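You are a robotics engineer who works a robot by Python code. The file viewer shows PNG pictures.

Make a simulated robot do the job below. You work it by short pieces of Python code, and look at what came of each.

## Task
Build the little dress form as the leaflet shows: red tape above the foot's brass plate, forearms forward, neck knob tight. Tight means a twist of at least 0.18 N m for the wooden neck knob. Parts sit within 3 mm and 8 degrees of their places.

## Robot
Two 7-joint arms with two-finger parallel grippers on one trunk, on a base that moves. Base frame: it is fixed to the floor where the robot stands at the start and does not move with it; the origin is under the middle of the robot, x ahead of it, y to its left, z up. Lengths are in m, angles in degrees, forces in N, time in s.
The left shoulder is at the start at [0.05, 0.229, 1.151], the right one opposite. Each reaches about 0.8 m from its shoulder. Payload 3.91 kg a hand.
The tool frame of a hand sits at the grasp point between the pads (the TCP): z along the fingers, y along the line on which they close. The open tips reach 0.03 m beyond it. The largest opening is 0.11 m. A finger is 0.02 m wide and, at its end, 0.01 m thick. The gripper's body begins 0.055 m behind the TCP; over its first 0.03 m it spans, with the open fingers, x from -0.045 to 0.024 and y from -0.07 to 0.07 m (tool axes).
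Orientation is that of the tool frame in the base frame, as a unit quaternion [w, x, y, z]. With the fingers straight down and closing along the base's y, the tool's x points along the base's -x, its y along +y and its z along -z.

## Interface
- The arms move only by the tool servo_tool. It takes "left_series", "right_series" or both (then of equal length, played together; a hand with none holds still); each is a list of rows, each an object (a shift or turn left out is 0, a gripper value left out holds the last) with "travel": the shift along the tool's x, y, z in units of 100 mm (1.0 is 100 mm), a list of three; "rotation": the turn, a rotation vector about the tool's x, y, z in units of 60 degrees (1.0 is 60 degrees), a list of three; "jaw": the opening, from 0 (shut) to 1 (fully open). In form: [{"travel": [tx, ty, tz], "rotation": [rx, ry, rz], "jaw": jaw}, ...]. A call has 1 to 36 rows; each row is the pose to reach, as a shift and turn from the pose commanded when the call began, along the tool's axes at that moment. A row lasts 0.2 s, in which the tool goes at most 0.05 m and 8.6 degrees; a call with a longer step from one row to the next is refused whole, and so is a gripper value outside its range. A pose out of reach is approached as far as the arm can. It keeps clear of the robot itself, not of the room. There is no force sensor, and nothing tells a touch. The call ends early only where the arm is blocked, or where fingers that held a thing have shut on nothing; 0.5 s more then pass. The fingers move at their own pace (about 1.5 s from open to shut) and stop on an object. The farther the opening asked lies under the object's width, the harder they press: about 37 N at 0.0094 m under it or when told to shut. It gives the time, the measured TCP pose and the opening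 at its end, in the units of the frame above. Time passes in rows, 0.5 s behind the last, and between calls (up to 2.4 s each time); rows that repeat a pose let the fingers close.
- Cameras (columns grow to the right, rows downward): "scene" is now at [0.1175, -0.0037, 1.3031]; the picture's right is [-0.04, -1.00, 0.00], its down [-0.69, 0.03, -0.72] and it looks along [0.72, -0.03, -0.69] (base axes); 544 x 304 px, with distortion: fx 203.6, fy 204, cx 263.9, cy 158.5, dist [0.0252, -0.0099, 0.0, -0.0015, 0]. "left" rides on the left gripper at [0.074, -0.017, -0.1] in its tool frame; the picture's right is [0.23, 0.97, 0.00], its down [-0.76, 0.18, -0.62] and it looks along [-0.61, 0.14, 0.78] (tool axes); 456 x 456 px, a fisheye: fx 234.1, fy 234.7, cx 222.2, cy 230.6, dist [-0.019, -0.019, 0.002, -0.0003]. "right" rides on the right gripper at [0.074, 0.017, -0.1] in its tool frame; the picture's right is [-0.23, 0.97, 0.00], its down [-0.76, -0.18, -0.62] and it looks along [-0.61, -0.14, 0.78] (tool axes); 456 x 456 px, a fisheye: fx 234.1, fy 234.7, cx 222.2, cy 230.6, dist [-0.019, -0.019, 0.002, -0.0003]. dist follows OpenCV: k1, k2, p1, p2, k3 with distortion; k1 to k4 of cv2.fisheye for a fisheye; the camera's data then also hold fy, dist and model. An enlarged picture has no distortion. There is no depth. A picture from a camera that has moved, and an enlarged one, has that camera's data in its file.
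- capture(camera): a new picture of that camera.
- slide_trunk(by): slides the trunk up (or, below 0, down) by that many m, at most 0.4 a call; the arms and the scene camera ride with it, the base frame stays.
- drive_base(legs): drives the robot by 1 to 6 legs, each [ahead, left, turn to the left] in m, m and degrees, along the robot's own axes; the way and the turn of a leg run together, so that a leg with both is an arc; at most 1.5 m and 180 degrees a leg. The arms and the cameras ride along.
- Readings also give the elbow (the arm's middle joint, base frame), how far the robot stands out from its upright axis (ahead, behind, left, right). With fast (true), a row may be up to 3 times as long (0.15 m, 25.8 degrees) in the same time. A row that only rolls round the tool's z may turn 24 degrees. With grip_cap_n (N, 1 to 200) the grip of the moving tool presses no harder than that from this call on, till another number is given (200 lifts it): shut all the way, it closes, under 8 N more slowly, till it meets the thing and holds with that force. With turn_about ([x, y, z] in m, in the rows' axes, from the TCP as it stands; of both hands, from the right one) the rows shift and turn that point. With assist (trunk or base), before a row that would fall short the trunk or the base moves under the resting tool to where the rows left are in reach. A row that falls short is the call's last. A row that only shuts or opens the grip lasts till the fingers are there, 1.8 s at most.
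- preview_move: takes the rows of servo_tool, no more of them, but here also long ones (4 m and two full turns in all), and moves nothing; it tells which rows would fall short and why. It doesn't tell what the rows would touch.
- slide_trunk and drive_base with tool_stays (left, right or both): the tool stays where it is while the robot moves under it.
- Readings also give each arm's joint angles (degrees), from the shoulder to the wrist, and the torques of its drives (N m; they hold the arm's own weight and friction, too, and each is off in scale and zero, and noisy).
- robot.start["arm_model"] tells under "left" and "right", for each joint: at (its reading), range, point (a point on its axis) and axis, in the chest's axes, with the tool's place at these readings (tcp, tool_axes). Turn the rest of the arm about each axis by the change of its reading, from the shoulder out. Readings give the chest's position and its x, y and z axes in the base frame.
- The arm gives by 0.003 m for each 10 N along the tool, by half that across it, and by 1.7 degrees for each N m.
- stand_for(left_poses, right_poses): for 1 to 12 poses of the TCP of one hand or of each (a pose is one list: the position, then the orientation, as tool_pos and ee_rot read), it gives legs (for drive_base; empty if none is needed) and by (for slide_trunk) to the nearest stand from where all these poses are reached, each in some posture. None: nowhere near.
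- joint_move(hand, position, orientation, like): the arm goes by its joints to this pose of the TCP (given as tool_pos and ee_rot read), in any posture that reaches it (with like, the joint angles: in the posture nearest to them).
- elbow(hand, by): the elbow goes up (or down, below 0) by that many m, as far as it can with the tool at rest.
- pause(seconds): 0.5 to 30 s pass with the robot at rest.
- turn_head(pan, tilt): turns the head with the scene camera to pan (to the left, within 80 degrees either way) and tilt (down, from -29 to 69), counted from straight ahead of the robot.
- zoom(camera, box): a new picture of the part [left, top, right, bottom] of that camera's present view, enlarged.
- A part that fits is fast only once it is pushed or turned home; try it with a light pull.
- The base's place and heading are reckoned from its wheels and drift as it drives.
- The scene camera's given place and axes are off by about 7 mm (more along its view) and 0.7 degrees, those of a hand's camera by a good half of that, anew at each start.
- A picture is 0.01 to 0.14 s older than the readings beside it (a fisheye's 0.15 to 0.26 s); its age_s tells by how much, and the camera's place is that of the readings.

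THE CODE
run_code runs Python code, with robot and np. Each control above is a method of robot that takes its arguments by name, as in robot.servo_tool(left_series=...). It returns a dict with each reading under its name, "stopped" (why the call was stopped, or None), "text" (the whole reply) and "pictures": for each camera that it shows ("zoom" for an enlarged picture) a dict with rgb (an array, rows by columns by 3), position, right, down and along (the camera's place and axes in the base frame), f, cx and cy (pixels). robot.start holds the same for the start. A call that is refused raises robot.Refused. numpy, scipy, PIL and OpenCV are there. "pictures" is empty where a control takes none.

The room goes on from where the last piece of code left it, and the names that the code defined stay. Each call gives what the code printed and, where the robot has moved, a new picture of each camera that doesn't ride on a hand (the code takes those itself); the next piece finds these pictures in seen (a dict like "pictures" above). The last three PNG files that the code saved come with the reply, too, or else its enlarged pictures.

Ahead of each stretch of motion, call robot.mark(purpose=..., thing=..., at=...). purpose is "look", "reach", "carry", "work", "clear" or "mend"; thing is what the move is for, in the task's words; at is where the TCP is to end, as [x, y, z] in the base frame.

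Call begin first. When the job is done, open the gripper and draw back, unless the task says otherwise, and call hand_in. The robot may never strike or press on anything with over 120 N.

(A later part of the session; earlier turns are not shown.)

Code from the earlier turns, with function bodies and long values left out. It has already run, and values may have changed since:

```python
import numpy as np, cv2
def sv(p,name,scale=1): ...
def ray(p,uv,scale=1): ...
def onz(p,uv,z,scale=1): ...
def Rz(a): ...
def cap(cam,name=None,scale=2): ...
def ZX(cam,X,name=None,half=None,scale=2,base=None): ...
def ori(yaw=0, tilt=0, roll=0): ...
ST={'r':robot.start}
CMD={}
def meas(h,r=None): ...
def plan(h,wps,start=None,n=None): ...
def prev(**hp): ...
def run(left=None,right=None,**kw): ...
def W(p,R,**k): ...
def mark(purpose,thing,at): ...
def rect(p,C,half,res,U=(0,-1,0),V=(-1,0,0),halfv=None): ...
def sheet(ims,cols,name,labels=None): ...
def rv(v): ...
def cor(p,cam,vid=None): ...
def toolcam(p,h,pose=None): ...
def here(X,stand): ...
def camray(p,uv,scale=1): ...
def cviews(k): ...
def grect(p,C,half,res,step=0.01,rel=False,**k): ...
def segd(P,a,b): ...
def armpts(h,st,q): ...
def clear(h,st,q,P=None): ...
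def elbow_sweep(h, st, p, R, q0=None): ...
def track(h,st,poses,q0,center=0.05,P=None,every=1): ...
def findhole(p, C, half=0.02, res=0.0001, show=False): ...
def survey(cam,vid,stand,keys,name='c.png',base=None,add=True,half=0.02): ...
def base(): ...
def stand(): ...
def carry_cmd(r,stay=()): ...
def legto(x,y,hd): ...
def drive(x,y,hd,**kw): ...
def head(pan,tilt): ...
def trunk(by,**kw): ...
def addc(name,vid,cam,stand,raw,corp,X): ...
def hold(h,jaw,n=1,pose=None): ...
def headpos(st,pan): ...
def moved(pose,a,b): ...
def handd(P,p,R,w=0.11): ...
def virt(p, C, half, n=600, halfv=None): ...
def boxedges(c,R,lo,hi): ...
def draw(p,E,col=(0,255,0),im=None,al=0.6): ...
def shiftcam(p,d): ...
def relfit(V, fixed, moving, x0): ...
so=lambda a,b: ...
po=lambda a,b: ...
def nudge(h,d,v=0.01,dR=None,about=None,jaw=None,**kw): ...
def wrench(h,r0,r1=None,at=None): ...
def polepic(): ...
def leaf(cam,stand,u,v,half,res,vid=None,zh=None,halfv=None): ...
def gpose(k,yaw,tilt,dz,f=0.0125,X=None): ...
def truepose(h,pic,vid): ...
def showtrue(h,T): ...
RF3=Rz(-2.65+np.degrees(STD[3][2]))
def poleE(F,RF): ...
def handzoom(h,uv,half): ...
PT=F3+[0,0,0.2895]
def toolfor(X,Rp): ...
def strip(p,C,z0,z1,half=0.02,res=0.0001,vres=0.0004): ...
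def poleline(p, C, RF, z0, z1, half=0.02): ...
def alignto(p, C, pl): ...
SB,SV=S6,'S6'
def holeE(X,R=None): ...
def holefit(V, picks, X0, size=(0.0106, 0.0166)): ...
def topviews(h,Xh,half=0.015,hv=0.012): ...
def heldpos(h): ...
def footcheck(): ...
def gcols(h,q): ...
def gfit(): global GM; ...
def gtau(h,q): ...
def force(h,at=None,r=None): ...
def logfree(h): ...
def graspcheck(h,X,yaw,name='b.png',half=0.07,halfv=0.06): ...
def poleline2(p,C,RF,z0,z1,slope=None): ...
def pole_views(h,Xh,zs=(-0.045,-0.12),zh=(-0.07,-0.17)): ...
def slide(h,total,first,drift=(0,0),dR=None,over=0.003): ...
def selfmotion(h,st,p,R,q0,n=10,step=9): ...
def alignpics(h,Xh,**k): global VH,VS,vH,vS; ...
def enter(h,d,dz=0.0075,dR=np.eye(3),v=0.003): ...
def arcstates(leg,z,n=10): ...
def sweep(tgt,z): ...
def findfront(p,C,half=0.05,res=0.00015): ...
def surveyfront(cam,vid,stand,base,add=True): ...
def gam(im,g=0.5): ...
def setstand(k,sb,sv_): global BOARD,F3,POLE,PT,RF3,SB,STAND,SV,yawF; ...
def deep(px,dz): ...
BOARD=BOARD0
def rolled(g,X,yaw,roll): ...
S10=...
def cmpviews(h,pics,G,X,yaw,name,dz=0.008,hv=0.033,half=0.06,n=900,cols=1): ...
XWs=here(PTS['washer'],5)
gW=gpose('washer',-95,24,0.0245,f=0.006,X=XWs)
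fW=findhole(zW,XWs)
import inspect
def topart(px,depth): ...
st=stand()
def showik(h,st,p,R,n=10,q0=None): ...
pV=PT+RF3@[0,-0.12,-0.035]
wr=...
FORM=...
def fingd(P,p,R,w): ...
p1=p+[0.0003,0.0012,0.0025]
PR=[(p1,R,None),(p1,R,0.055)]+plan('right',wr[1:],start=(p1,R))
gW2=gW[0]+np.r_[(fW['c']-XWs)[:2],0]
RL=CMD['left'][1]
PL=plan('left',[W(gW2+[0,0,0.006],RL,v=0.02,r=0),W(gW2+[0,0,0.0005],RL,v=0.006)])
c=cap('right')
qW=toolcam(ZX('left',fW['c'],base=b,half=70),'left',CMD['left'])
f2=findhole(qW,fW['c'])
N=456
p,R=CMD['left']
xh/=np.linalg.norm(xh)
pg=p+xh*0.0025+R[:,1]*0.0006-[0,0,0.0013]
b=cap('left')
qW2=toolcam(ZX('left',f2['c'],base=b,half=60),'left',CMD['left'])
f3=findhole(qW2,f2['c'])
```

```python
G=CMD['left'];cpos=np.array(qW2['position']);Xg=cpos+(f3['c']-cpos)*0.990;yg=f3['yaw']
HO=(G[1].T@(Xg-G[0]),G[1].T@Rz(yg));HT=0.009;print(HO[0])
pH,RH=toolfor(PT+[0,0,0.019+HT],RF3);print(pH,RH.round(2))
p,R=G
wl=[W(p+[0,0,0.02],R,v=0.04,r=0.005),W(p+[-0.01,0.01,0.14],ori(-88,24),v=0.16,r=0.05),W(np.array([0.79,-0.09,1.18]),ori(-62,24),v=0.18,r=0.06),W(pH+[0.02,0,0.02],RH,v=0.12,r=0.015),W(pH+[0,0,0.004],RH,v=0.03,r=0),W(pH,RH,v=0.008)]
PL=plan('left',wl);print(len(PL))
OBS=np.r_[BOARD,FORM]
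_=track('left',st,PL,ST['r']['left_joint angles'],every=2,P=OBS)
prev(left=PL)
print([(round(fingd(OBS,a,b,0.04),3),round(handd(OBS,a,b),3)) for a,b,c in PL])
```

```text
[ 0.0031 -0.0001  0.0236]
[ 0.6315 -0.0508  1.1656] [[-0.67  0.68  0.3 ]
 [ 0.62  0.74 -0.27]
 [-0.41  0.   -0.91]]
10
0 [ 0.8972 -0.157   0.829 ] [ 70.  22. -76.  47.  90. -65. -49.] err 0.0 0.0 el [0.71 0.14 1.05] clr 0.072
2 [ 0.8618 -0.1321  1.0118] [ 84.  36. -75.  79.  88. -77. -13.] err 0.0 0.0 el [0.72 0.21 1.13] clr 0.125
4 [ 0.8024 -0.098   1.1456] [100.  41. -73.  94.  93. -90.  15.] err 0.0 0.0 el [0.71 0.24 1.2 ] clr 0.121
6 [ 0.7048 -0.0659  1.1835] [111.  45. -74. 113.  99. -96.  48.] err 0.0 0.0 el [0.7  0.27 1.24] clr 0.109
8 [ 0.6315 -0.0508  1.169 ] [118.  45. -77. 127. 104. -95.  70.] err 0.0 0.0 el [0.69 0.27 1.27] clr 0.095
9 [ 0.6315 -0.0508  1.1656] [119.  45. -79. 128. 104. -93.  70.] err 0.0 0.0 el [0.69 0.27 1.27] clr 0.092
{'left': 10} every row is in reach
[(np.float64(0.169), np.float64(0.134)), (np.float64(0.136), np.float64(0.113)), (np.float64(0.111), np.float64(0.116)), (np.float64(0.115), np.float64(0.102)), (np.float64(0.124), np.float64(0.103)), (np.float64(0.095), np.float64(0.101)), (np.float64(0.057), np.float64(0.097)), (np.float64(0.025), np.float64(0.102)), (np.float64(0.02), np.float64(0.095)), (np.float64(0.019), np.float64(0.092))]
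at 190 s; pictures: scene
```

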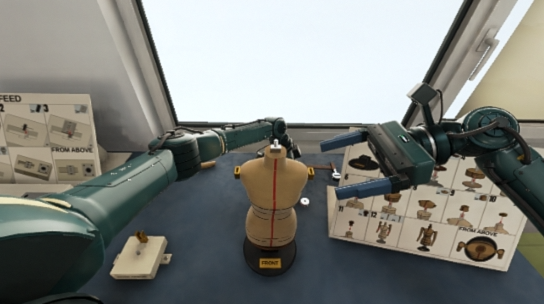

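```python
wl=[W(p+[0,0,0.02],R,v=0.012,r=0.005),W(p+[-0.01,0.01,0.14],ori(-88,24),v=0.04,r=0.05),W(np.array([0.79,-0.09,1.18]),ori(-62,24),v=0.04,r=0.06),W(pH+[0.02,0,0.02],RH,v=0.03,r=0.015),W(pH+[0,0,0.004],RH,v=0.012,r=0),W(pH,RH,v=0.002)]
PL=plan('left',wl);print(len(PL))
mark('carry','brass washer',pH)
r=run(left=PL)
Xh=heldpos('left')
b=cap('left');q1=toolcam(ZX('left',Xh,base=b,half=38),'left',G)
U_,V_=Rz(yg)@[0,-1,0],Rz(yg)@[-1,0,0]
sv(rect(q1,Xg,0.012,0.00004,U=U_,V=V_),'a.png')
s1=cor(ZX('scene',PT+[0,0,0.012],base=S10,half=25),'scene',SV)
c=cap('right');r1=toolcam(ZX('right',PT+[0,0,0.012],base=c,half=38),'right',CMD['right'])
VS=virt(s1,PT+[0,0,0.012],0.03,600);VR=virt(r1,PT+[0,0,0.012],0.03,600)
sheet([VS['rgb'],VR['rgb']],2,'b.png')
```

```text
22
t=194.2 left p=[ 0.6295 -0.0486  1.1661] err_mm=[-2.   2.2  0.5] err_deg=[-0.13  0.01 -0.32] grip=0.0375 stopped=None
   q [112.3, 44.3, -70.4, 128.1, 101.9, -98.9, 70.9] tau [9.77, 0.22, 4.22, -2.7, -0.24, 0.32, 0.07] elbow [0.6982, 0.2616, 1.2472] chest [0.2626, -0.0028, 1.1511]
at 194 s; pictures: scene, a.png, b.png
```

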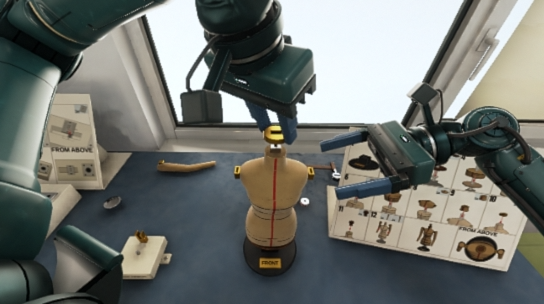

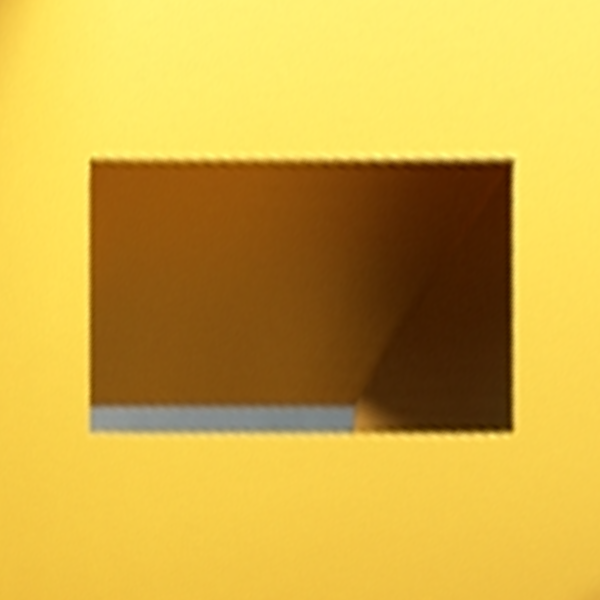

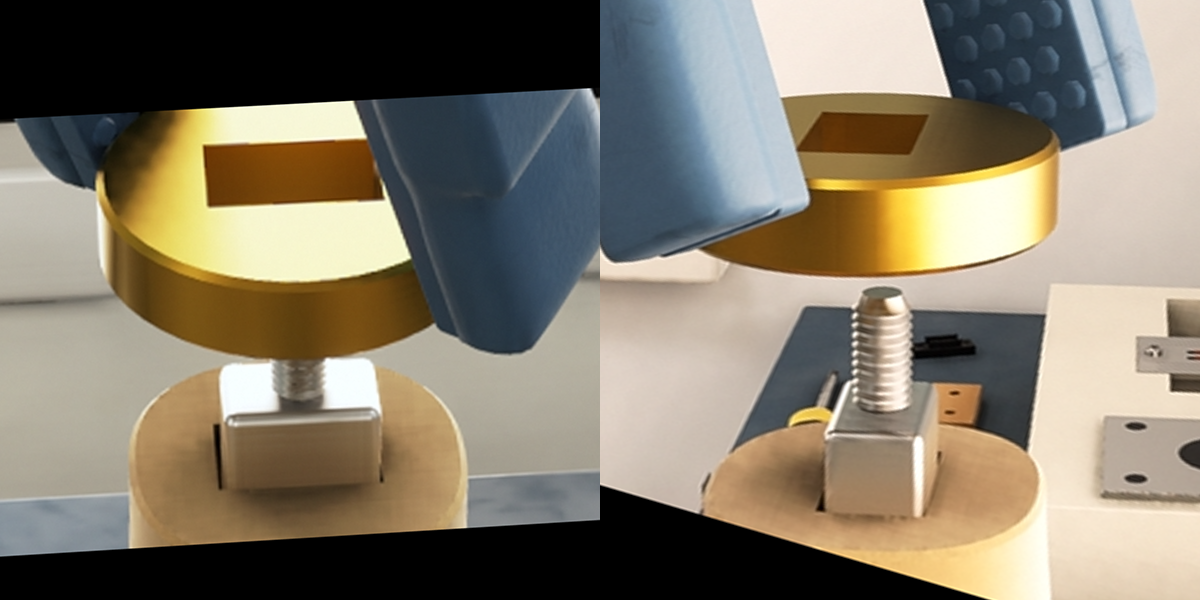

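```python
logfree('left');logfree('right');gfit()
d=np.array(VR['right'])*0.0018+np.array(VS['right'])*0.0005;d[2]=0;print(d)
p,R=CMD['left']
mark('carry','brass washer',p+d-[0,0,0.0255])
r=run(left=plan('left',[W(p+d-[0,0,0.006],R,v=0.005,r=0),W(p+d-[0,0,0.014],R,v=0.005,r=0),W(p+d-[0,0,0.017],R,v=0.0016)]));force('left',HO[0])
def three():
    global q1,s1,r1,VS,VR
    q1=toolcam(ZX('left',Xh,base=b,half=38),'left',G)
    s1=cor(ZX('scene',PT+[0,0,0.005],base=S10,half=25),'scene',SV)
    r1=toolcam(ZX('right',PT+[0,0,0.005],base=c,half=38),'right',CMD['right'])
    VS=virt(s1,PT+[0,0,0.012],0.03,600);VR=virt(r1,PT+[0,0,0.012],0.03,600)
    sheet([VS['rgb'],VR['rgb']],2,'b.png');sv(rect(q1,Xg,0.012,0.00004,U=U_,V=V_),'a.png')
three()
```

```text
masses [2.6341 0.539  1.3927] rms 1.0314402086759056
[ 0.0017 -0.0004  0.    ]
t=195.9 left p=[ 0.6309 -0.0527  1.1486] err_mm=[-2.3 -1.5 -0. ] err_deg=[-0.03 -0.03 -0.3 ] grip=0.0375 stopped=None
   q [110.2, 44.6, -71.7, 129.8, 99.2, -97.4, 71.6] tau [9.72, 0.34, 4.33, -2.61, -0.29, 0.3, 0.02] elbow [0.698, 0.2621, 1.2391] chest [0.2626, -0.0029, 1.1511]
   ext F [-1.1 -0.7  0.5] M [ 0.18 -0.15  0.17] dtau [-0.53  0.52  0.1  -0.06 -0.01  0.04 -0.06]
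at 196 s; pictures: scene, b.png, a.png
```

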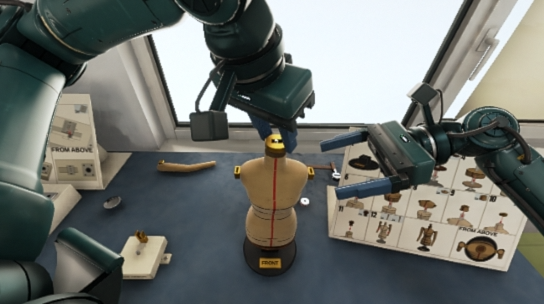

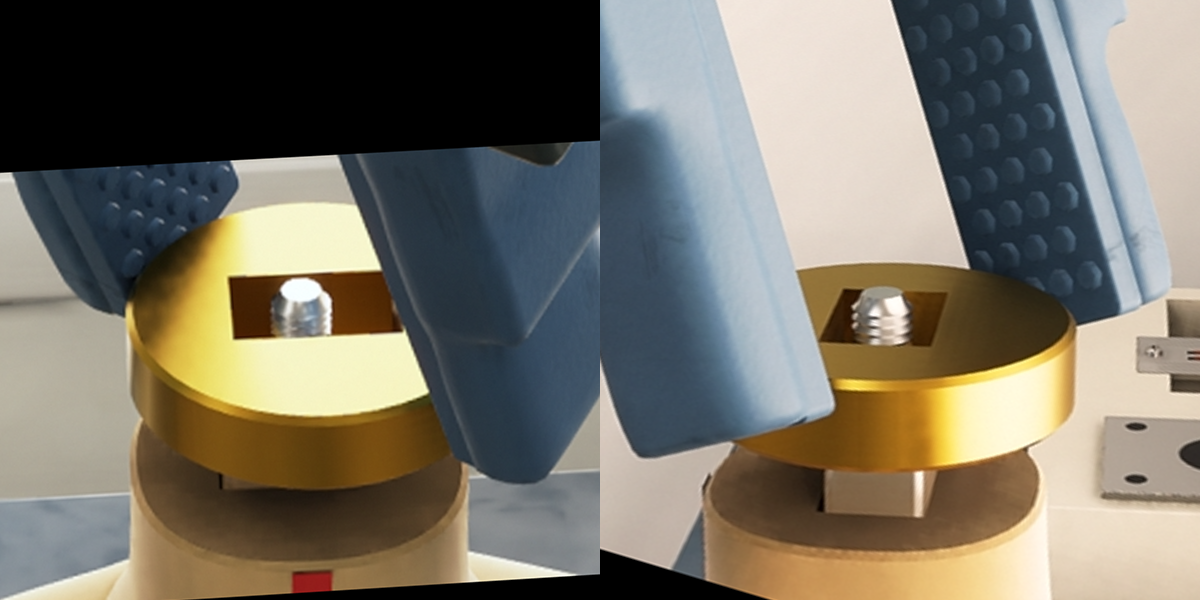

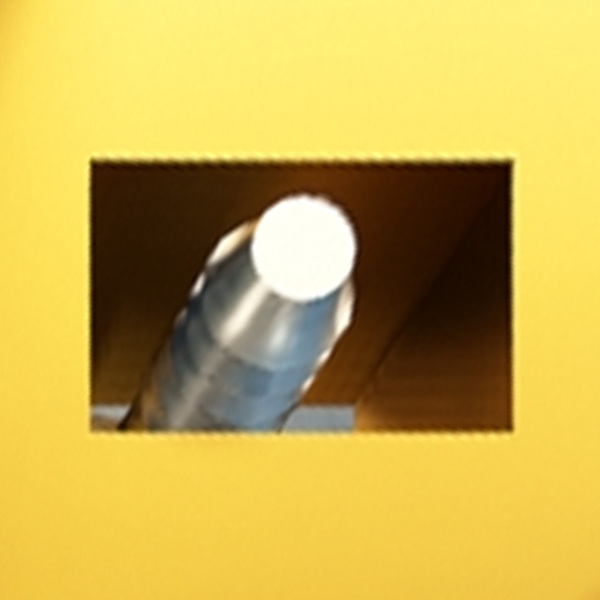

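```python
d=RF3@np.array([-0.0004,0.0014,-0.001])
r=nudge('left',d,v=0.001);force('left',HO[0]);three()
```

```text
t=197.1 left p=[ 0.6311 -0.0521  1.1474] err_mm=[-1.8 -2.3 -0.2] err_deg=[ 0.01  0.07 -0.31] grip=0.0375 stopped=None
   q [110.1, 44.7, -71.7, 130.1, 99.2, -97.3, 71.7] tau [10.78, -0.61, 4.48, -2.84, -0.17, 0.16, 0.1] elbow [0.6996, 0.261, 1.2345] chest [0.2626, -0.003, 1.1511]
   ext F [ 0.8  0.3 -2. ] M [-0.27 -0.04 -0.09] dtau [ 0.55 -0.43  0.26 -0.29  0.11 -0.1   0.02]
at 197 s; pictures: scene, b.png, a.png
```

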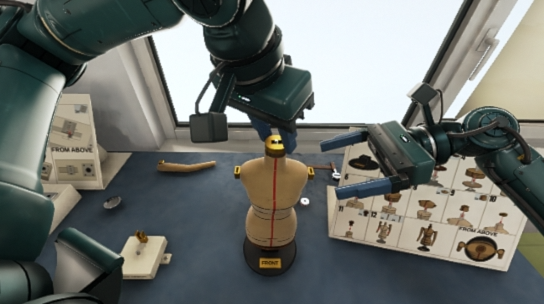

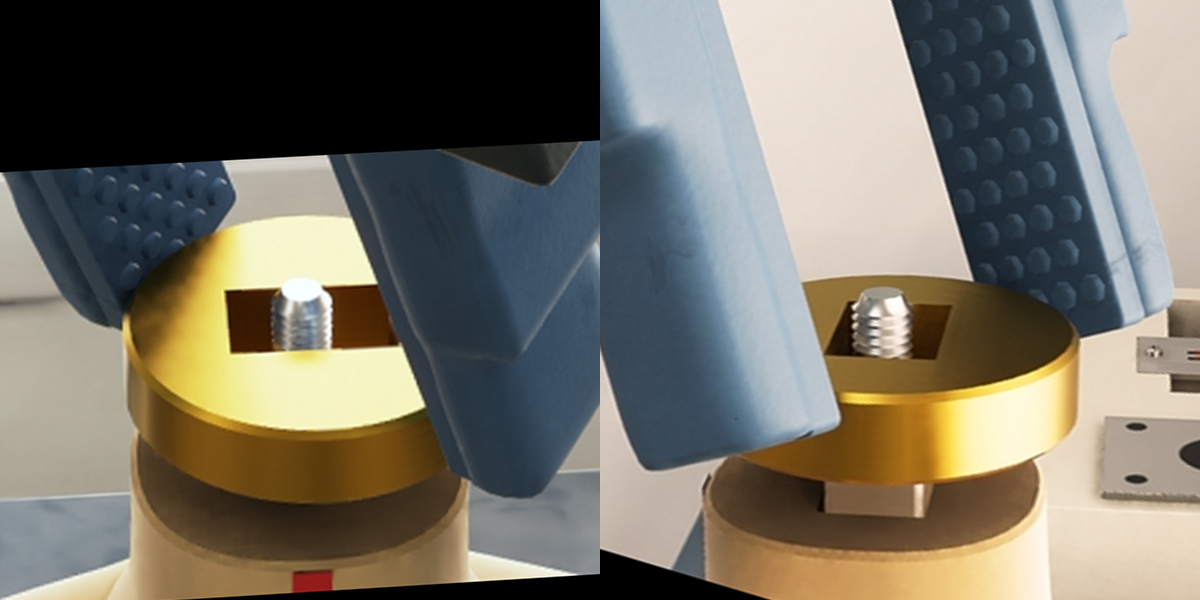

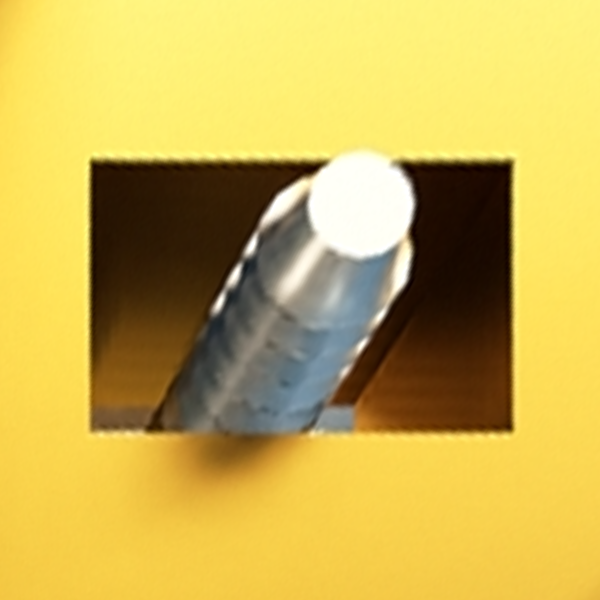

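```python
three()
sheet([virt(s1,PT+[0,0,0.011],0.012,600)['rgb'],virt(r1,PT+[-0.002,0,0.010],0.012,600)['rgb']],2,'c.png')
```

```text
at 197 s; pictures: b.png, a.png, c.png
```

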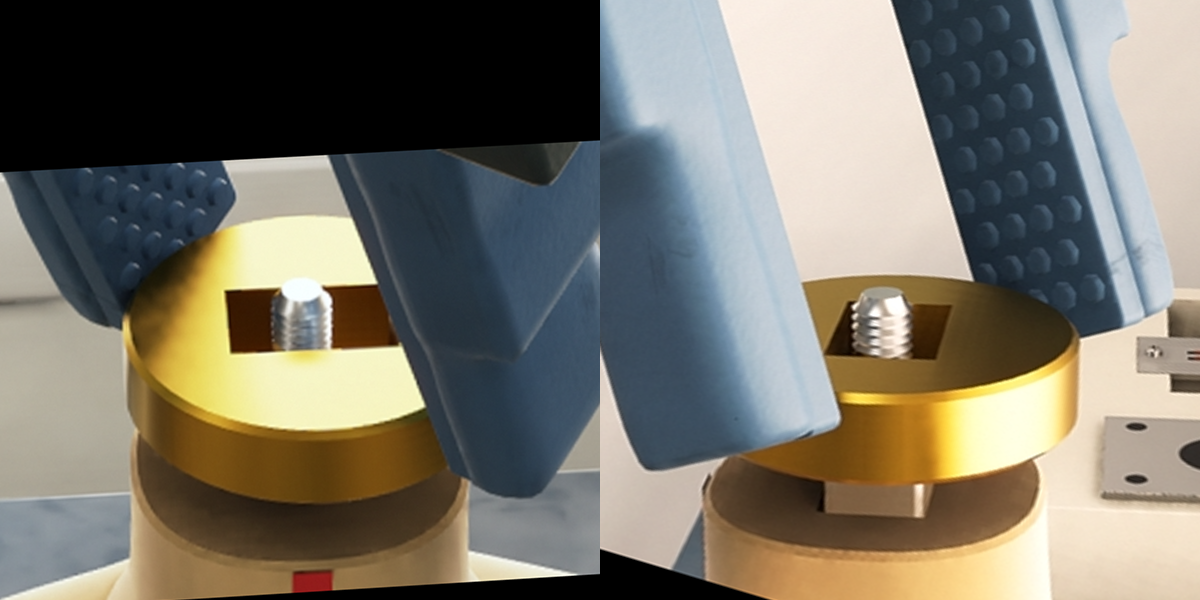

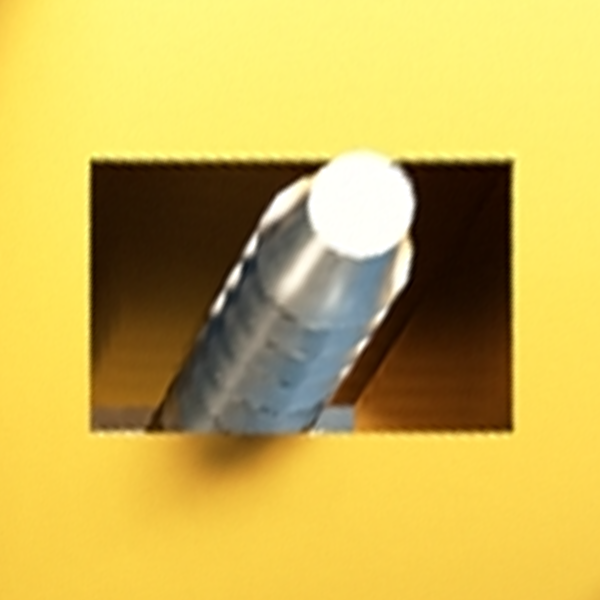

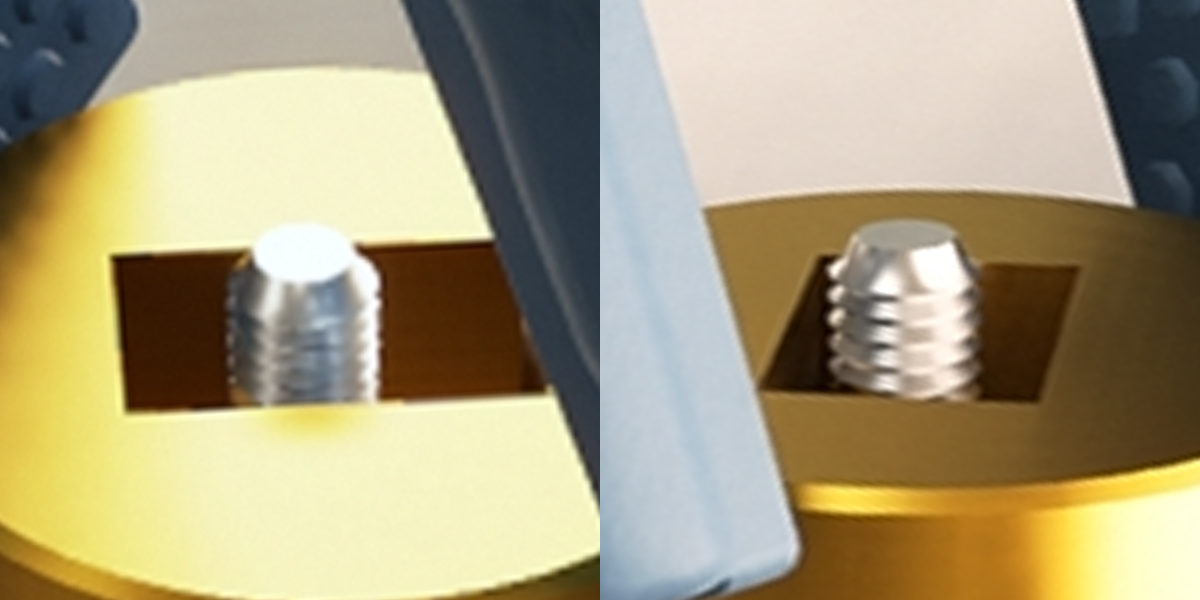

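```python
p,R=CMD['left'];d=RF3@np.array([-0.0008,0.0008,0])
r=run(left=plan('left',[W(p+d,R,v=0.0012,r=0),W(p+d-[0,0,0.001],R,v=0.001,r=0),W(p+d-[0,0,0.004],R,v=0.0015)]));force('left',HO[0]);three()
```

```text
t=198.4 left p=[ 0.6297 -0.0492  1.1424] err_mm=[-2.4 -0.3 -1.2] err_deg=[-0.03 -0.03 -0.3 ] grip=0.0375 stopped=None
   q [109.6, 45.2, -71.8, 131.1, 98.8, -97.0, 72.2] tau [9.85, 0.01, 4.15, -2.76, -0.24, 0.24, 0.03] elbow [0.6991, 0.2633, 1.2357] chest [0.2627, -0.0029, 1.1511]
   ext F [-0.9 -0.1  0.1] M [-0.02 -0.17  0.1 ] dtau [-0.32  0.19 -0.05 -0.23  0.04 -0.02 -0.05]
at 198 s; pictures: scene, b.png, a.png
```

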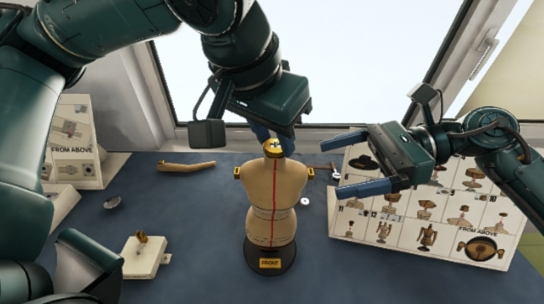

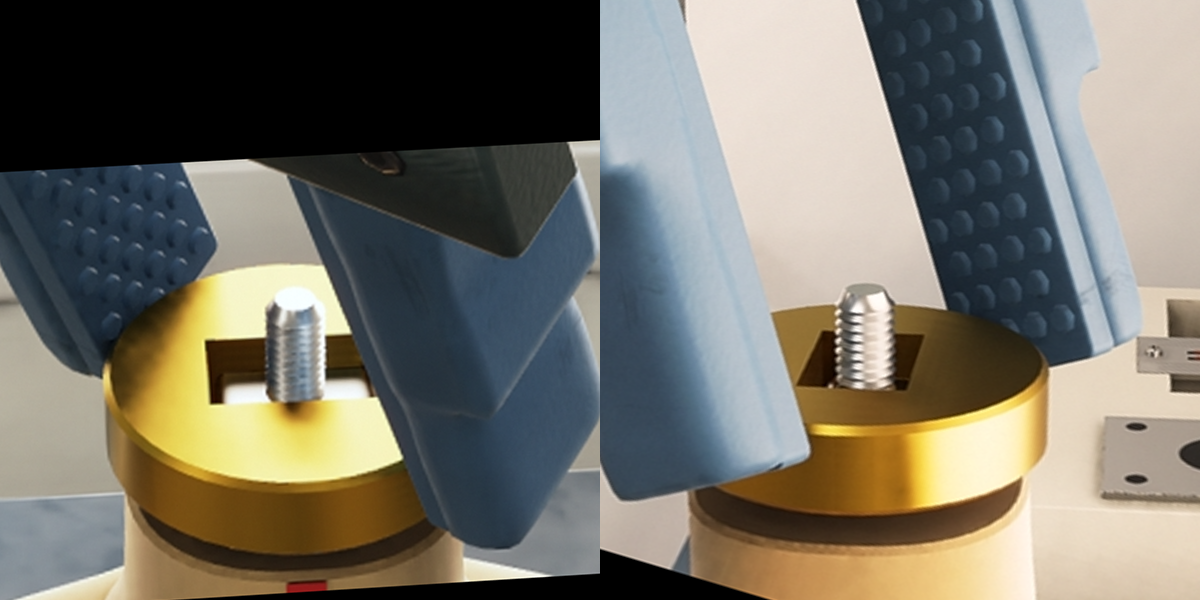

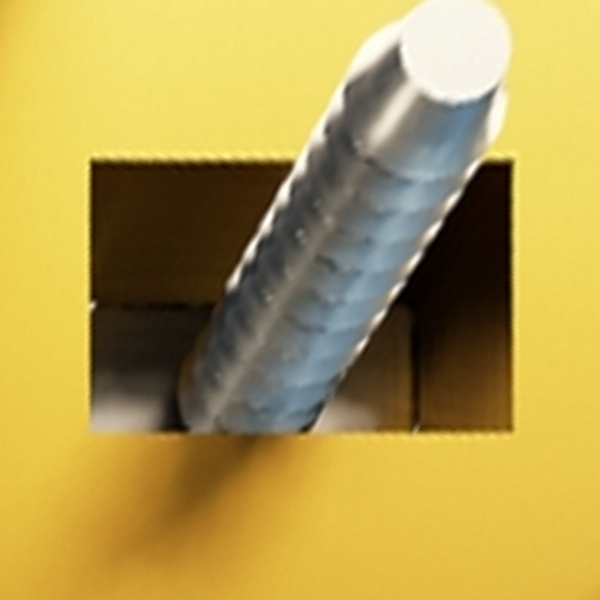

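```python
r=nudge('left',RF3@np.array([0.0012,-0.0004,-0.005]),v=0.002);force('left',HO[0]);three()
```

```text
t=199.8 left p=[ 0.6316 -0.0496  1.1394] err_mm=[-1.7 -0.2  0.8] err_deg=[-0.2  -0.11 -0.25] grip=0.0375 stopped=None
   q [109.0, 45.4, -72.1, 131.4, 98.0, -96.7, 72.0] tau [7.95, 0.04, 2.64, -1.4, 0.11, 0.21, 0.13] elbow [0.7004, 0.264, 1.2324] chest [0.2624, -0.0028, 1.1512]
   ext F [-0.2 -0.5  6.9] M [0.28 0.03 0.03] dtau [-2.25  0.19 -1.59  1.06  0.39 -0.05  0.05]
at 200 s; pictures: scene, b.png, a.png
```

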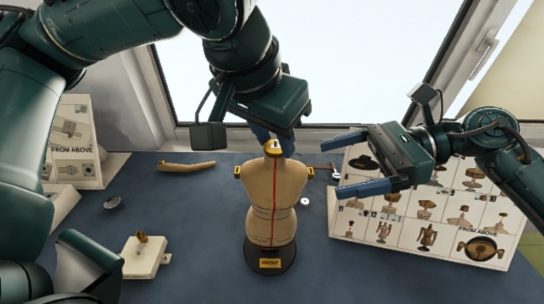

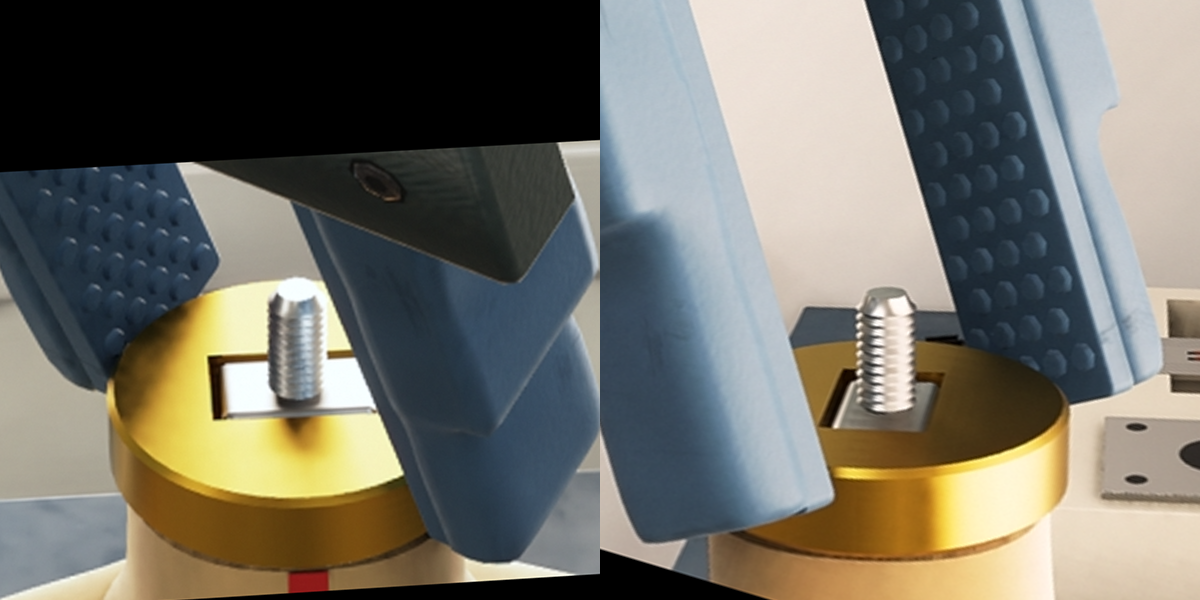

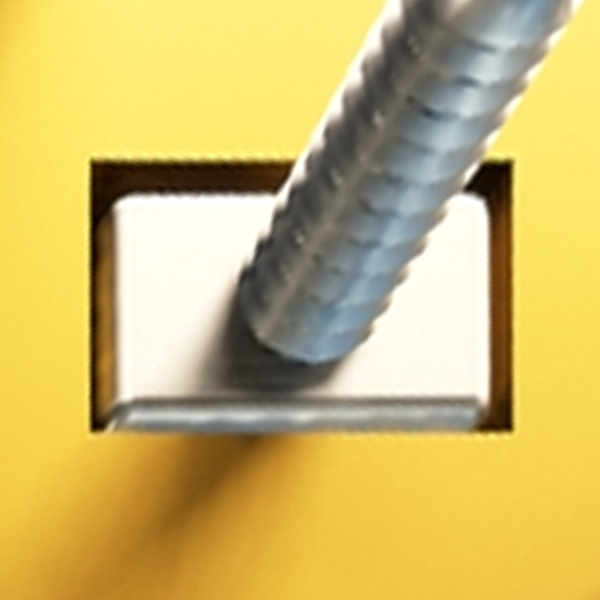

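```python
pm,Rm=meas('left');WTm=pm+Rm@HO[0];WTc=heldpos('left');print('washer top by left reading',WTm,'by cmd',WTc,PT)
XK=here(np.array([0.588,0.523,0.80]),5);print(XK)
p,R=CMD['left'];p1=p+[0,0,0.0015]
RK=ori(50,0);pK0=np.r_[XK[:2],0.885]
wl=[W(p1+[-0.003,0.003,0.03],R,v=0.015,r=0.01,jaw=0.05),W(np.array([0.70,0.08,1.17]),ori(-20,12),v=0.04,r=0.05),W(np.array([0.73,0.30,1.06]),ori(15,0),v=0.045,r=0.08),W(pK0+[0.01,-0.01,0.05],RK,v=0.04,r=0.03),W(pK0+[0,0,0.004],RK,v=0.02,r=0),W(pK0,RK,v=0.002)]
PL=plan('left',wl,start=(p1,R));print(len(PL))
_=track('left',st,PL,ST['r']['left_joint angles'],every=2,P=FORM)
prev(left=PL)
print([(round(float(fingd(FORM,a,b,0.05)),3),round(float(handd(FORM,a,b)),3)) for a,b,c in PL[:10]])
```

```text
washer top by left reading [ 0.6365 -0.0544  1.1166] by cmd [ 0.6382 -0.0541  1.1158] [ 0.6363 -0.0555  1.1148]
[0.6076 0.5159 0.8   ]
24
0 [ 0.6327 -0.0488  1.1461] [112.  45. -74. 130. 100. -96.  72.] err 0.0 0.0 el [0.7  0.27 1.24] clr 0.074
2 [ 0.637  -0.0343  1.1701] [118.  47. -76. 128. 105. -96.  70.] err 0.0 0.0 el [0.68 0.28 1.26] clr 0.1
4 [0.6744 0.0336 1.17  ] [ 122.   59.  -81.  125.  110. -102.   68.] err 0.0 0.0 el [0.66 0.34 1.25] clr 0.127
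6 [0.703  0.107  1.1556] [ 123.   71.  -86.  123.  110. -108.   67.] err 0.0 0.0 el [0.63 0.39 1.22] clr 0.169
8 [0.7143 0.1846 1.1177] [ 120.   85.  -88.  124.  106. -111.   65.] err 0.0 0.0 el [0.59 0.44 1.17] clr 0.194
10 [0.7224 0.262  1.0786] [ 112.   98.  -85.  121.  100. -112.   61.] err 0.0 0.0 el [0.53 0.47 1.14] clr 0.232
12 [0.7096 0.3324 1.0399] [ 100.  111.  -81.  120.   96. -107.   57.] err 0.0 0.0 el [0.47 0.49 1.14] clr 0.232
14 [0.6791 0.3933 1.0033] [ 89. 124. -82. 119.  94. -97.  54.] err 0.0 0.0 el [0.4  0.49 1.16] clr 0.232
16 [0.6463 0.4533 0.9669] [ 84. 133. -87. 116.  93. -86.  51.] err 0.0 0.0 el [0.35 0.48 1.17] clr 0.232
18 [0.6176 0.5044 0.9284] [ 81. 137. -95. 110.  93. -77.  48.] err 0.0 0.0 el [0.33 0.48 1.18] clr 0.232
20 [0.6084 0.5151 0.8926] [  79.  137. -102.  107.   92.  -69.   46.] err 0.0 0.0 el [0.33 0.48 1.19] clr 0.232
22 [0.6076 0.5159 0.8858] [  75.  136. -103.  107.   94.  -65.   46.] err 0.0 0.0 el [0.34 0.48 1.2 ] clr 0.232
23 [0.6076 0.5159 0.885 ] [  74.  135. -102.  107.   95.  -64.   46.] err 0.0 0.0 el [0.34 0.48 1.21] clr 0.232
{'left': 24} every row is in reach
[(0.007, 0.074), (0.019, 0.086), (0.015, 0.099), (0.021, 0.1), (0.05, 0.101), (0.08, 0.111), (0.092, 0.128), (0.113, 0.145), (0.144, 0.153), (0.18, 0.17)]
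at 200 s; pictures: scene
```

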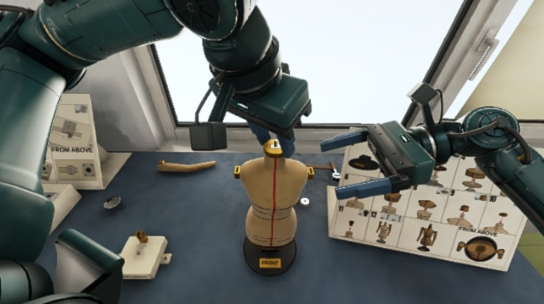

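```python
wl[0]=W(p1+[-0.003,0.003,0.036],R,v=0.018,r=0.01,jaw=0.05)
PL=plan('left',wl,start=(p1,R))
mark('clear','brass washer',p1)
r=run(left=[(p1,R,None),(p1,R,0.05)])
mark('reach','neck knob',np.r_[XK[:2],0.818])
if not r['stopped']: r=run(left=PL)
b=cap('left','a.png',2)
k1=toolcam(ZX('left',XK,base=b,half=40),'left',CMD['left']);sv(k1['rgb'],'b.png',2)
```

```text
t=200.5 left p=[ 0.6313 -0.0495  1.1394] err_mm=[-2.  -0.1 -0.7] err_deg=[-0.09 -0.13 -0.18] grip=0.0502 stopped=None
   q [109.1, 45.4, -72.1, 131.4, 98.1, -96.7, 72.1] tau [9.85, 0.02, 4.22, -2.6, -0.12, 0.21, 0.06] elbow [0.7004, 0.264, 1.2324] chest [0.2626, -0.0029, 1.1511]
t=205.4 left p=[0.6074 0.5154 0.883 ] err_mm=[-0.2 -0.5 -2. ] err_deg=[-0.06 -0.41 -0.1 ] grip=0.0502 stopped=None
   q [95.5, 139.4, -104.8, 106.4, 82.9, -80.2, 45.1] tau [-4.72, -0.58, 5.9, 1.41, 0.25, 0.01, 0.11] elbow [0.3138, 0.4726, 1.1247] chest [0.2626, -0.0028, 1.1514]
at 205 s; pictures: scene, a.png, b.png
```

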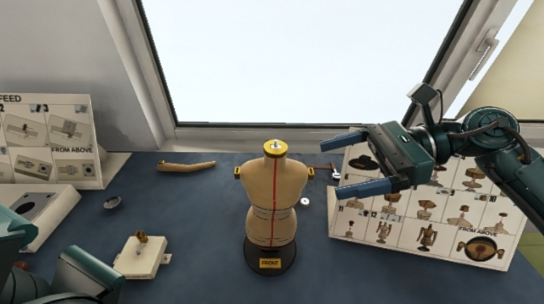

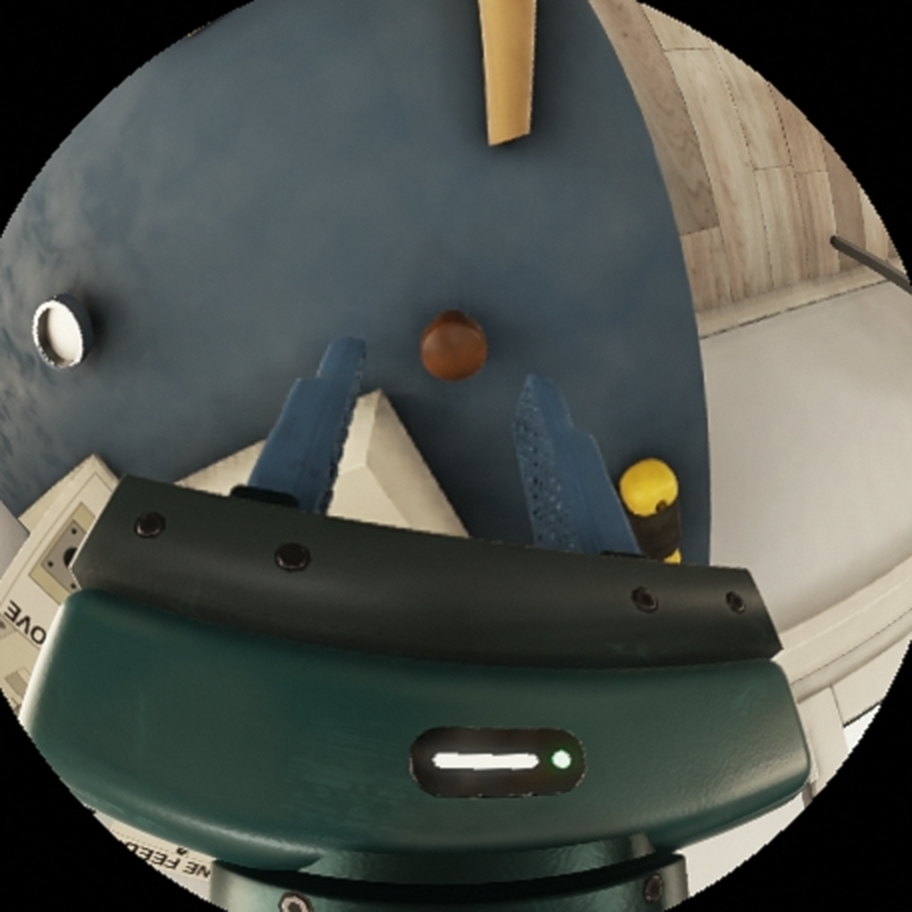

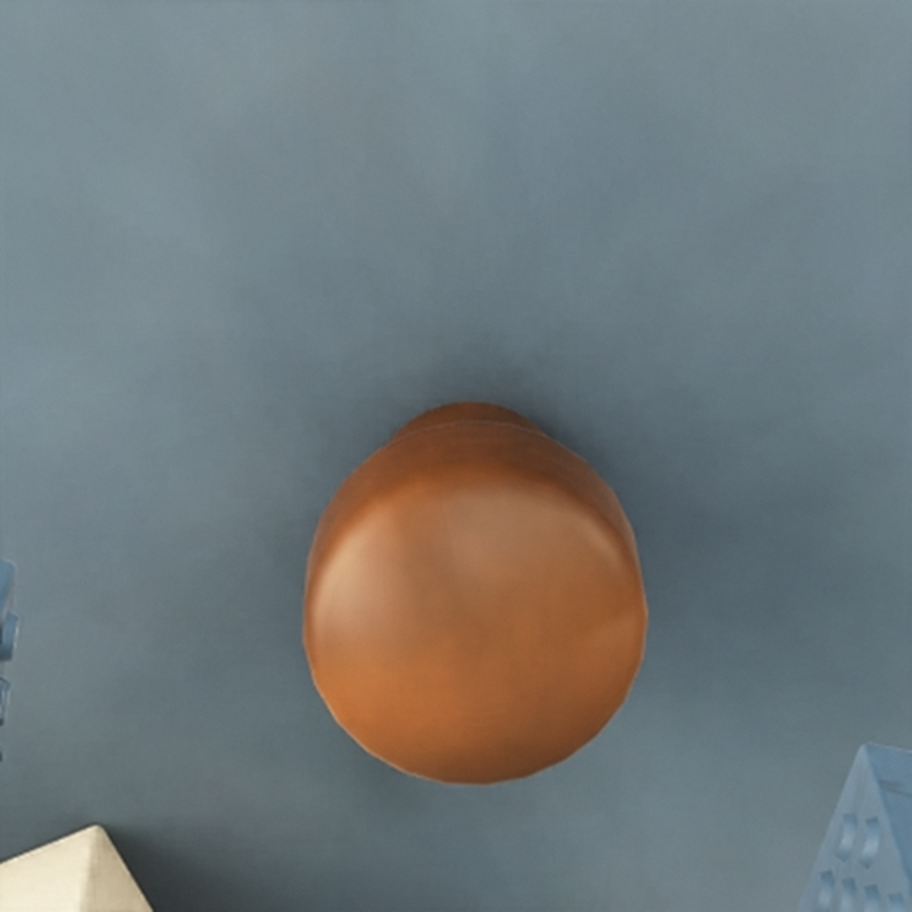

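```python
p,R=CMD['left']
for nm,uv,z in [('band top centre',(476,622),0.807),('band L',(304,622),0.807),('band R',(648,620),0.807),('far',(476,785),0.807),('band bottom near',(472,421),0.798),('stem near',(470,402),0.7806)]:
    X=onz(k1,np.array(uv)/2,z);print(nm,X.round(4),(R.T@(X-p)*1e3).round(1))
bc=toolcam(b,'left',CMD['left'])
for uv,z in [((380,390),0.78),((468,535),0.78),((368,460),0.836),((375,525),0.836),((325,480),0.836),((215,458),0.78)]:
    X=onz(bc,np.array(uv)/2,z);print(uv,X.round(3),(R.T@(X-p)*1e3).round(0))
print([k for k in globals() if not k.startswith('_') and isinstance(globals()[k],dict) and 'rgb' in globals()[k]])
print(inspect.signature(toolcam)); print(R.T@(np.array(k1['position'])-p))
```

```text
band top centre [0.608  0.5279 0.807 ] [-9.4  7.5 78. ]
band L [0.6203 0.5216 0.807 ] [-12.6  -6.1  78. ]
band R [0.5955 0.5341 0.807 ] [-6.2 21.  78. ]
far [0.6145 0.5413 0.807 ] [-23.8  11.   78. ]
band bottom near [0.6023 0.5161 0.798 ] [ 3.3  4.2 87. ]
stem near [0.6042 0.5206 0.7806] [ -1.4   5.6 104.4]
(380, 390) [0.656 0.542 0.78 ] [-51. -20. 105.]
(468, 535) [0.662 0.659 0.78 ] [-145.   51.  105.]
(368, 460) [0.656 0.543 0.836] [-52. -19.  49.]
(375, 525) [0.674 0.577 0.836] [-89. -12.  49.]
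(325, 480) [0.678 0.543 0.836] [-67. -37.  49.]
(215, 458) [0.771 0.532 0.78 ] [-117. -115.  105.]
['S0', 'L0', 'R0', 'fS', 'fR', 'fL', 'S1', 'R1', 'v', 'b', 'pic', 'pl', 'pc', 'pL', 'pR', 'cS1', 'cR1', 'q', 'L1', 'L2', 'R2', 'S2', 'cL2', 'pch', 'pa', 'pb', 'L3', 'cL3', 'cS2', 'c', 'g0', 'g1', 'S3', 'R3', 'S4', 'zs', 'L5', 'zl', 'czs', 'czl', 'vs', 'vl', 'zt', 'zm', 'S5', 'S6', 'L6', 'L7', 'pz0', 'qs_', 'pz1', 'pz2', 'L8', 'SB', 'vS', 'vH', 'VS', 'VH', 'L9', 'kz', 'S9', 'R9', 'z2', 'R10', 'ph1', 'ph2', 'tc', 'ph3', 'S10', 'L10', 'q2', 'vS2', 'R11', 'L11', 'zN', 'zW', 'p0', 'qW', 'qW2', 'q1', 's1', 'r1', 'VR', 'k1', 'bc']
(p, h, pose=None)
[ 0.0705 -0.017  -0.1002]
at 205 s; pictures: none, as the robot has not moved
```

```python
XK=p+R@np.array([-0.0095,0.0075,0]);XK[2]=0.8025
gK=np.r_[XK[:2],0.8195]
mark('reach','neck knob',gK)
r=run(left=plan('left',[W(gK+[0,0,0.035],R,v=0.018,r=0.01,jaw=0.042),W(gK+[0,0,0.003],R,v=0.014,r=0),W(gK,R,v=0.002)]))
b=cap('left');k2=toolcam(ZX('left',XK,base=b,half=60),'left',CMD['left'])
def circ(C,rad,Rr=np.eye(3),n=40): return [np.array(C)+Rr@[rad*np.cos(t),rad*np.sin(t),0] for t in np.linspace(0,2*np.pi,n+1)]
def poly(P): return [(P[i],P[i+1]) for i in range(len(P)-1)]
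def padE(p,R,w): return sum([poly([p+R@[x,s*w/2,z] for x,z in [(-.01,-.02),(-.01,.029),(.01,.029),(.01,-.02)]]) for s in (-1,1)],[])
v=virt(k2,XK,0.036,900)
sv(draw(v,poly(circ(np.r_[XK[:2],.807],.014))+poly(circ(np.r_[XK[:2],.7806],.008))+padE(*CMD['left'],ST['r']['left_grip_width'])),'a.png')
```

```text
t=207.3 left p=[0.6071 0.5279 0.8186] err_mm=[-0.9 -0.1 -0.9] err_deg=[-0.11 -0.3  -0.05] grip=0.0425 stopped=None
   q [100.2, 137.2, -116.5, 99.5, 79.1, -71.9, 42.8] tau [-4.18, -1.99, 5.3, 1.65, 0.21, 0.08, 0.11] elbow [0.3285, 0.4699, 1.1031] chest [0.2626, -0.0029, 1.1508]
at 207 s; pictures: scene, a.png
```

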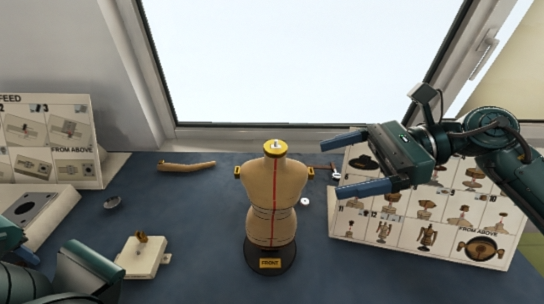

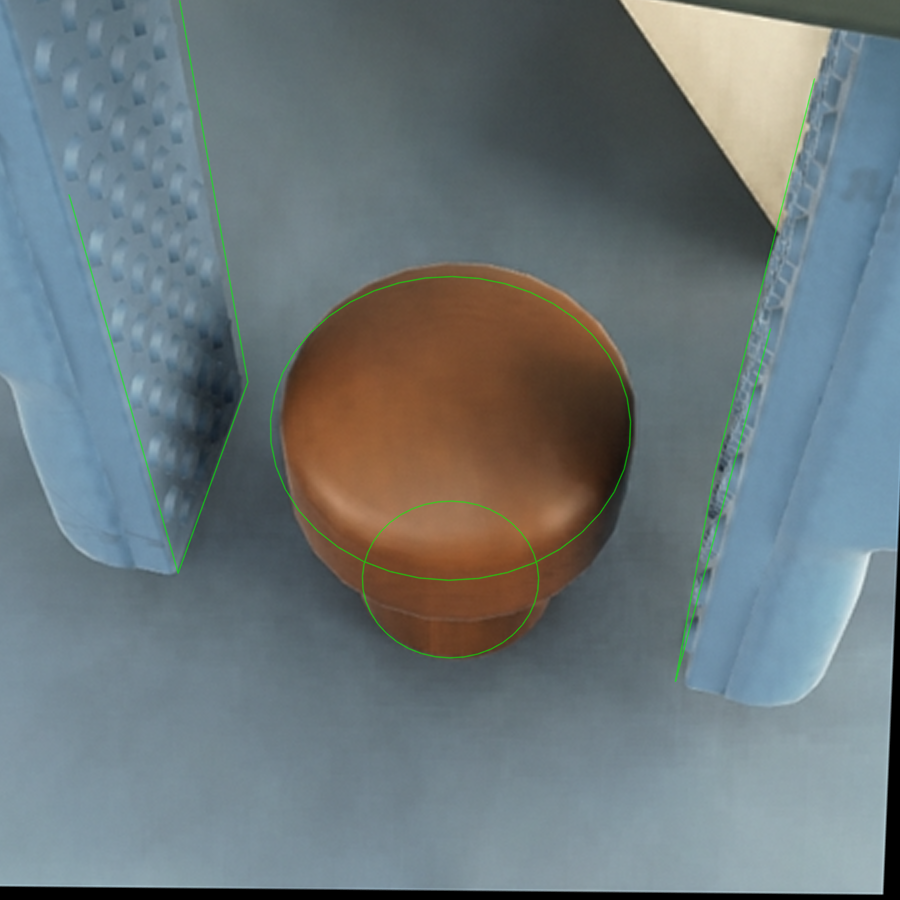

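```python
p,R=CMD['left'];pg=p+R@[-0.0009,-0.0003,0]
r=run(left=[(pg,R,0.036),(pg,R,0.0),(pg,R,0.0)],grip_cap_n=20)
k3=toolcam(ZX('left',XK,base=b,half=60),'left',CMD['left']);G=CMD['left'];XK=np.r_[pg[:2],0.8025]
KE=poly(circ(np.r_[XK[:2],.807],.014))+poly(circ(np.r_[XK[:2],.7806],.009))+padE(*CMD['left'],ST['r']['left_grip_width'])
sv(draw(virt(k3,XK,0.036,900),KE),'a.png')
HO=(np.array([0,0,0.8195-0.7806]),np.eye(3));HT=0
RN=ori(58,0);pN=np.r_[WTm[:2]+[0.001,0],WTm[2]+0.0115+0.005+HO[0][2]];print(pN)
wl=[W(pg+[0,0,0.02],R,v=0.012,r=0.005),W(pg+[0.0,-0.02,0.11],R,v=0.035,r=0.04),W(np.array([0.75,0.30,1.03]),ori(52,0),v=0.045,r=0.08),W(np.array([0.71,0.07,1.17]),ori(56,0),v=0.045,r=0.05),W(pN+[0.008,0.015,0.012],RN,v=0.035,r=0.012),W(pN+[0,0,0.003],RN,v=0.01,r=0),W(pN,RN,v=0.0016)]
PL=plan('left',wl);print(len(PL))
_=track('left',st,PL,ST['r']['left_joint angles'],every=2,P=FORM)
prev(left=PL)
```

```text
t=208.9 left p=[0.6098 0.5283 0.8177] err_mm=[ 1.  -0.2 -1.8] err_deg=[-0.11 -0.3  -0.05] grip=0.0265 stopped=None
   q [100.2, 136.9, -116.5, 99.2, 79.2, -71.9, 42.6] tau [-4.54, -1.41, 5.42, 1.37, 0.24, 0.1, 0.07] elbow [0.3286, 0.473, 1.106] chest [0.2626, -0.0029, 1.1508]
[ 0.6375 -0.0544  1.172 ]
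25
0 [0.6088 0.5285 0.8245] [  96.  136. -116.  100.   81.  -70.   44.] err 0.0 0.0 el [0.33 0.48 1.12] clr 0.232
2 [0.6088 0.5239 0.8601] [  88.  136. -109.  104.   87.  -70.   45.] err 0.0 0.0 el [0.33 0.48 1.15] clr 0.232
4 [0.615  0.5012 0.9258] [ 80. 138. -95. 111.  93. -76.  49.] err 0.0 0.0 el [0.32 0.48 1.19] clr 0.232
6 [0.6589 0.4345 0.9652] [ 74. 131. -84. 117.  97. -80.  64.] err 0.0 0.0 el [0.37 0.48 1.2 ] clr 0.232
8 [0.7057 0.3654 0.9985] [ 69. 119. -71. 118.  99. -86.  79.] err 0.0 0.0 el [0.43 0.49 1.21] clr 0.232
10 [0.7381 0.2916 1.0366] [ 65. 105. -55. 117. 101. -96.  94.] err 0.0 0.0 el [0.5  0.48 1.19] clr 0.199
12 [0.7352 0.2147 1.0819] [  66.   88.  -42.  119.  102. -112.  113.] err 0.0 0.0 el [0.58 0.44 1.16] clr 0.158
14 [0.722  0.1388 1.1281] [ 114.   74.  -83.  117.  110. -113.  129.] err 0.0 0.0 el [0.63 0.4  1.2 ] clr 0.137
16 [0.703  0.0636 1.1671] [ 122.   59.  -88.  112.  118. -110.  141.] err 0.0 0.0 el [0.66 0.34 1.25] clr 0.124
18 [0.6706 0.0031 1.1786] [ 128.   48.  -94.  111.  123. -104.  150.] err 0.0 0.0 el [0.67 0.29 1.29] clr 0.12
20 [ 0.6433 -0.0435  1.1812] [131.  39. -97. 108. 127. -98. 155.] err 0.0 0.0 el [0.67 0.25 1.32] clr 0.109
22 [ 0.6375 -0.0544  1.174 ] [ 133.   36. -100.  109.  127.  -95.  156.] err 0.0 0.0 el [0.66 0.24 1.33] clr 0.102
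24 [ 0.6375 -0.0544  1.172 ] [ 134.   36. -101.  109.  128.  -94.  155.] err 0.0 0.0 el [0.66 0.24 1.33] clr 0.1
{'left': 25} every row is in reach
at 209 s; pictures: scene, a.png
```

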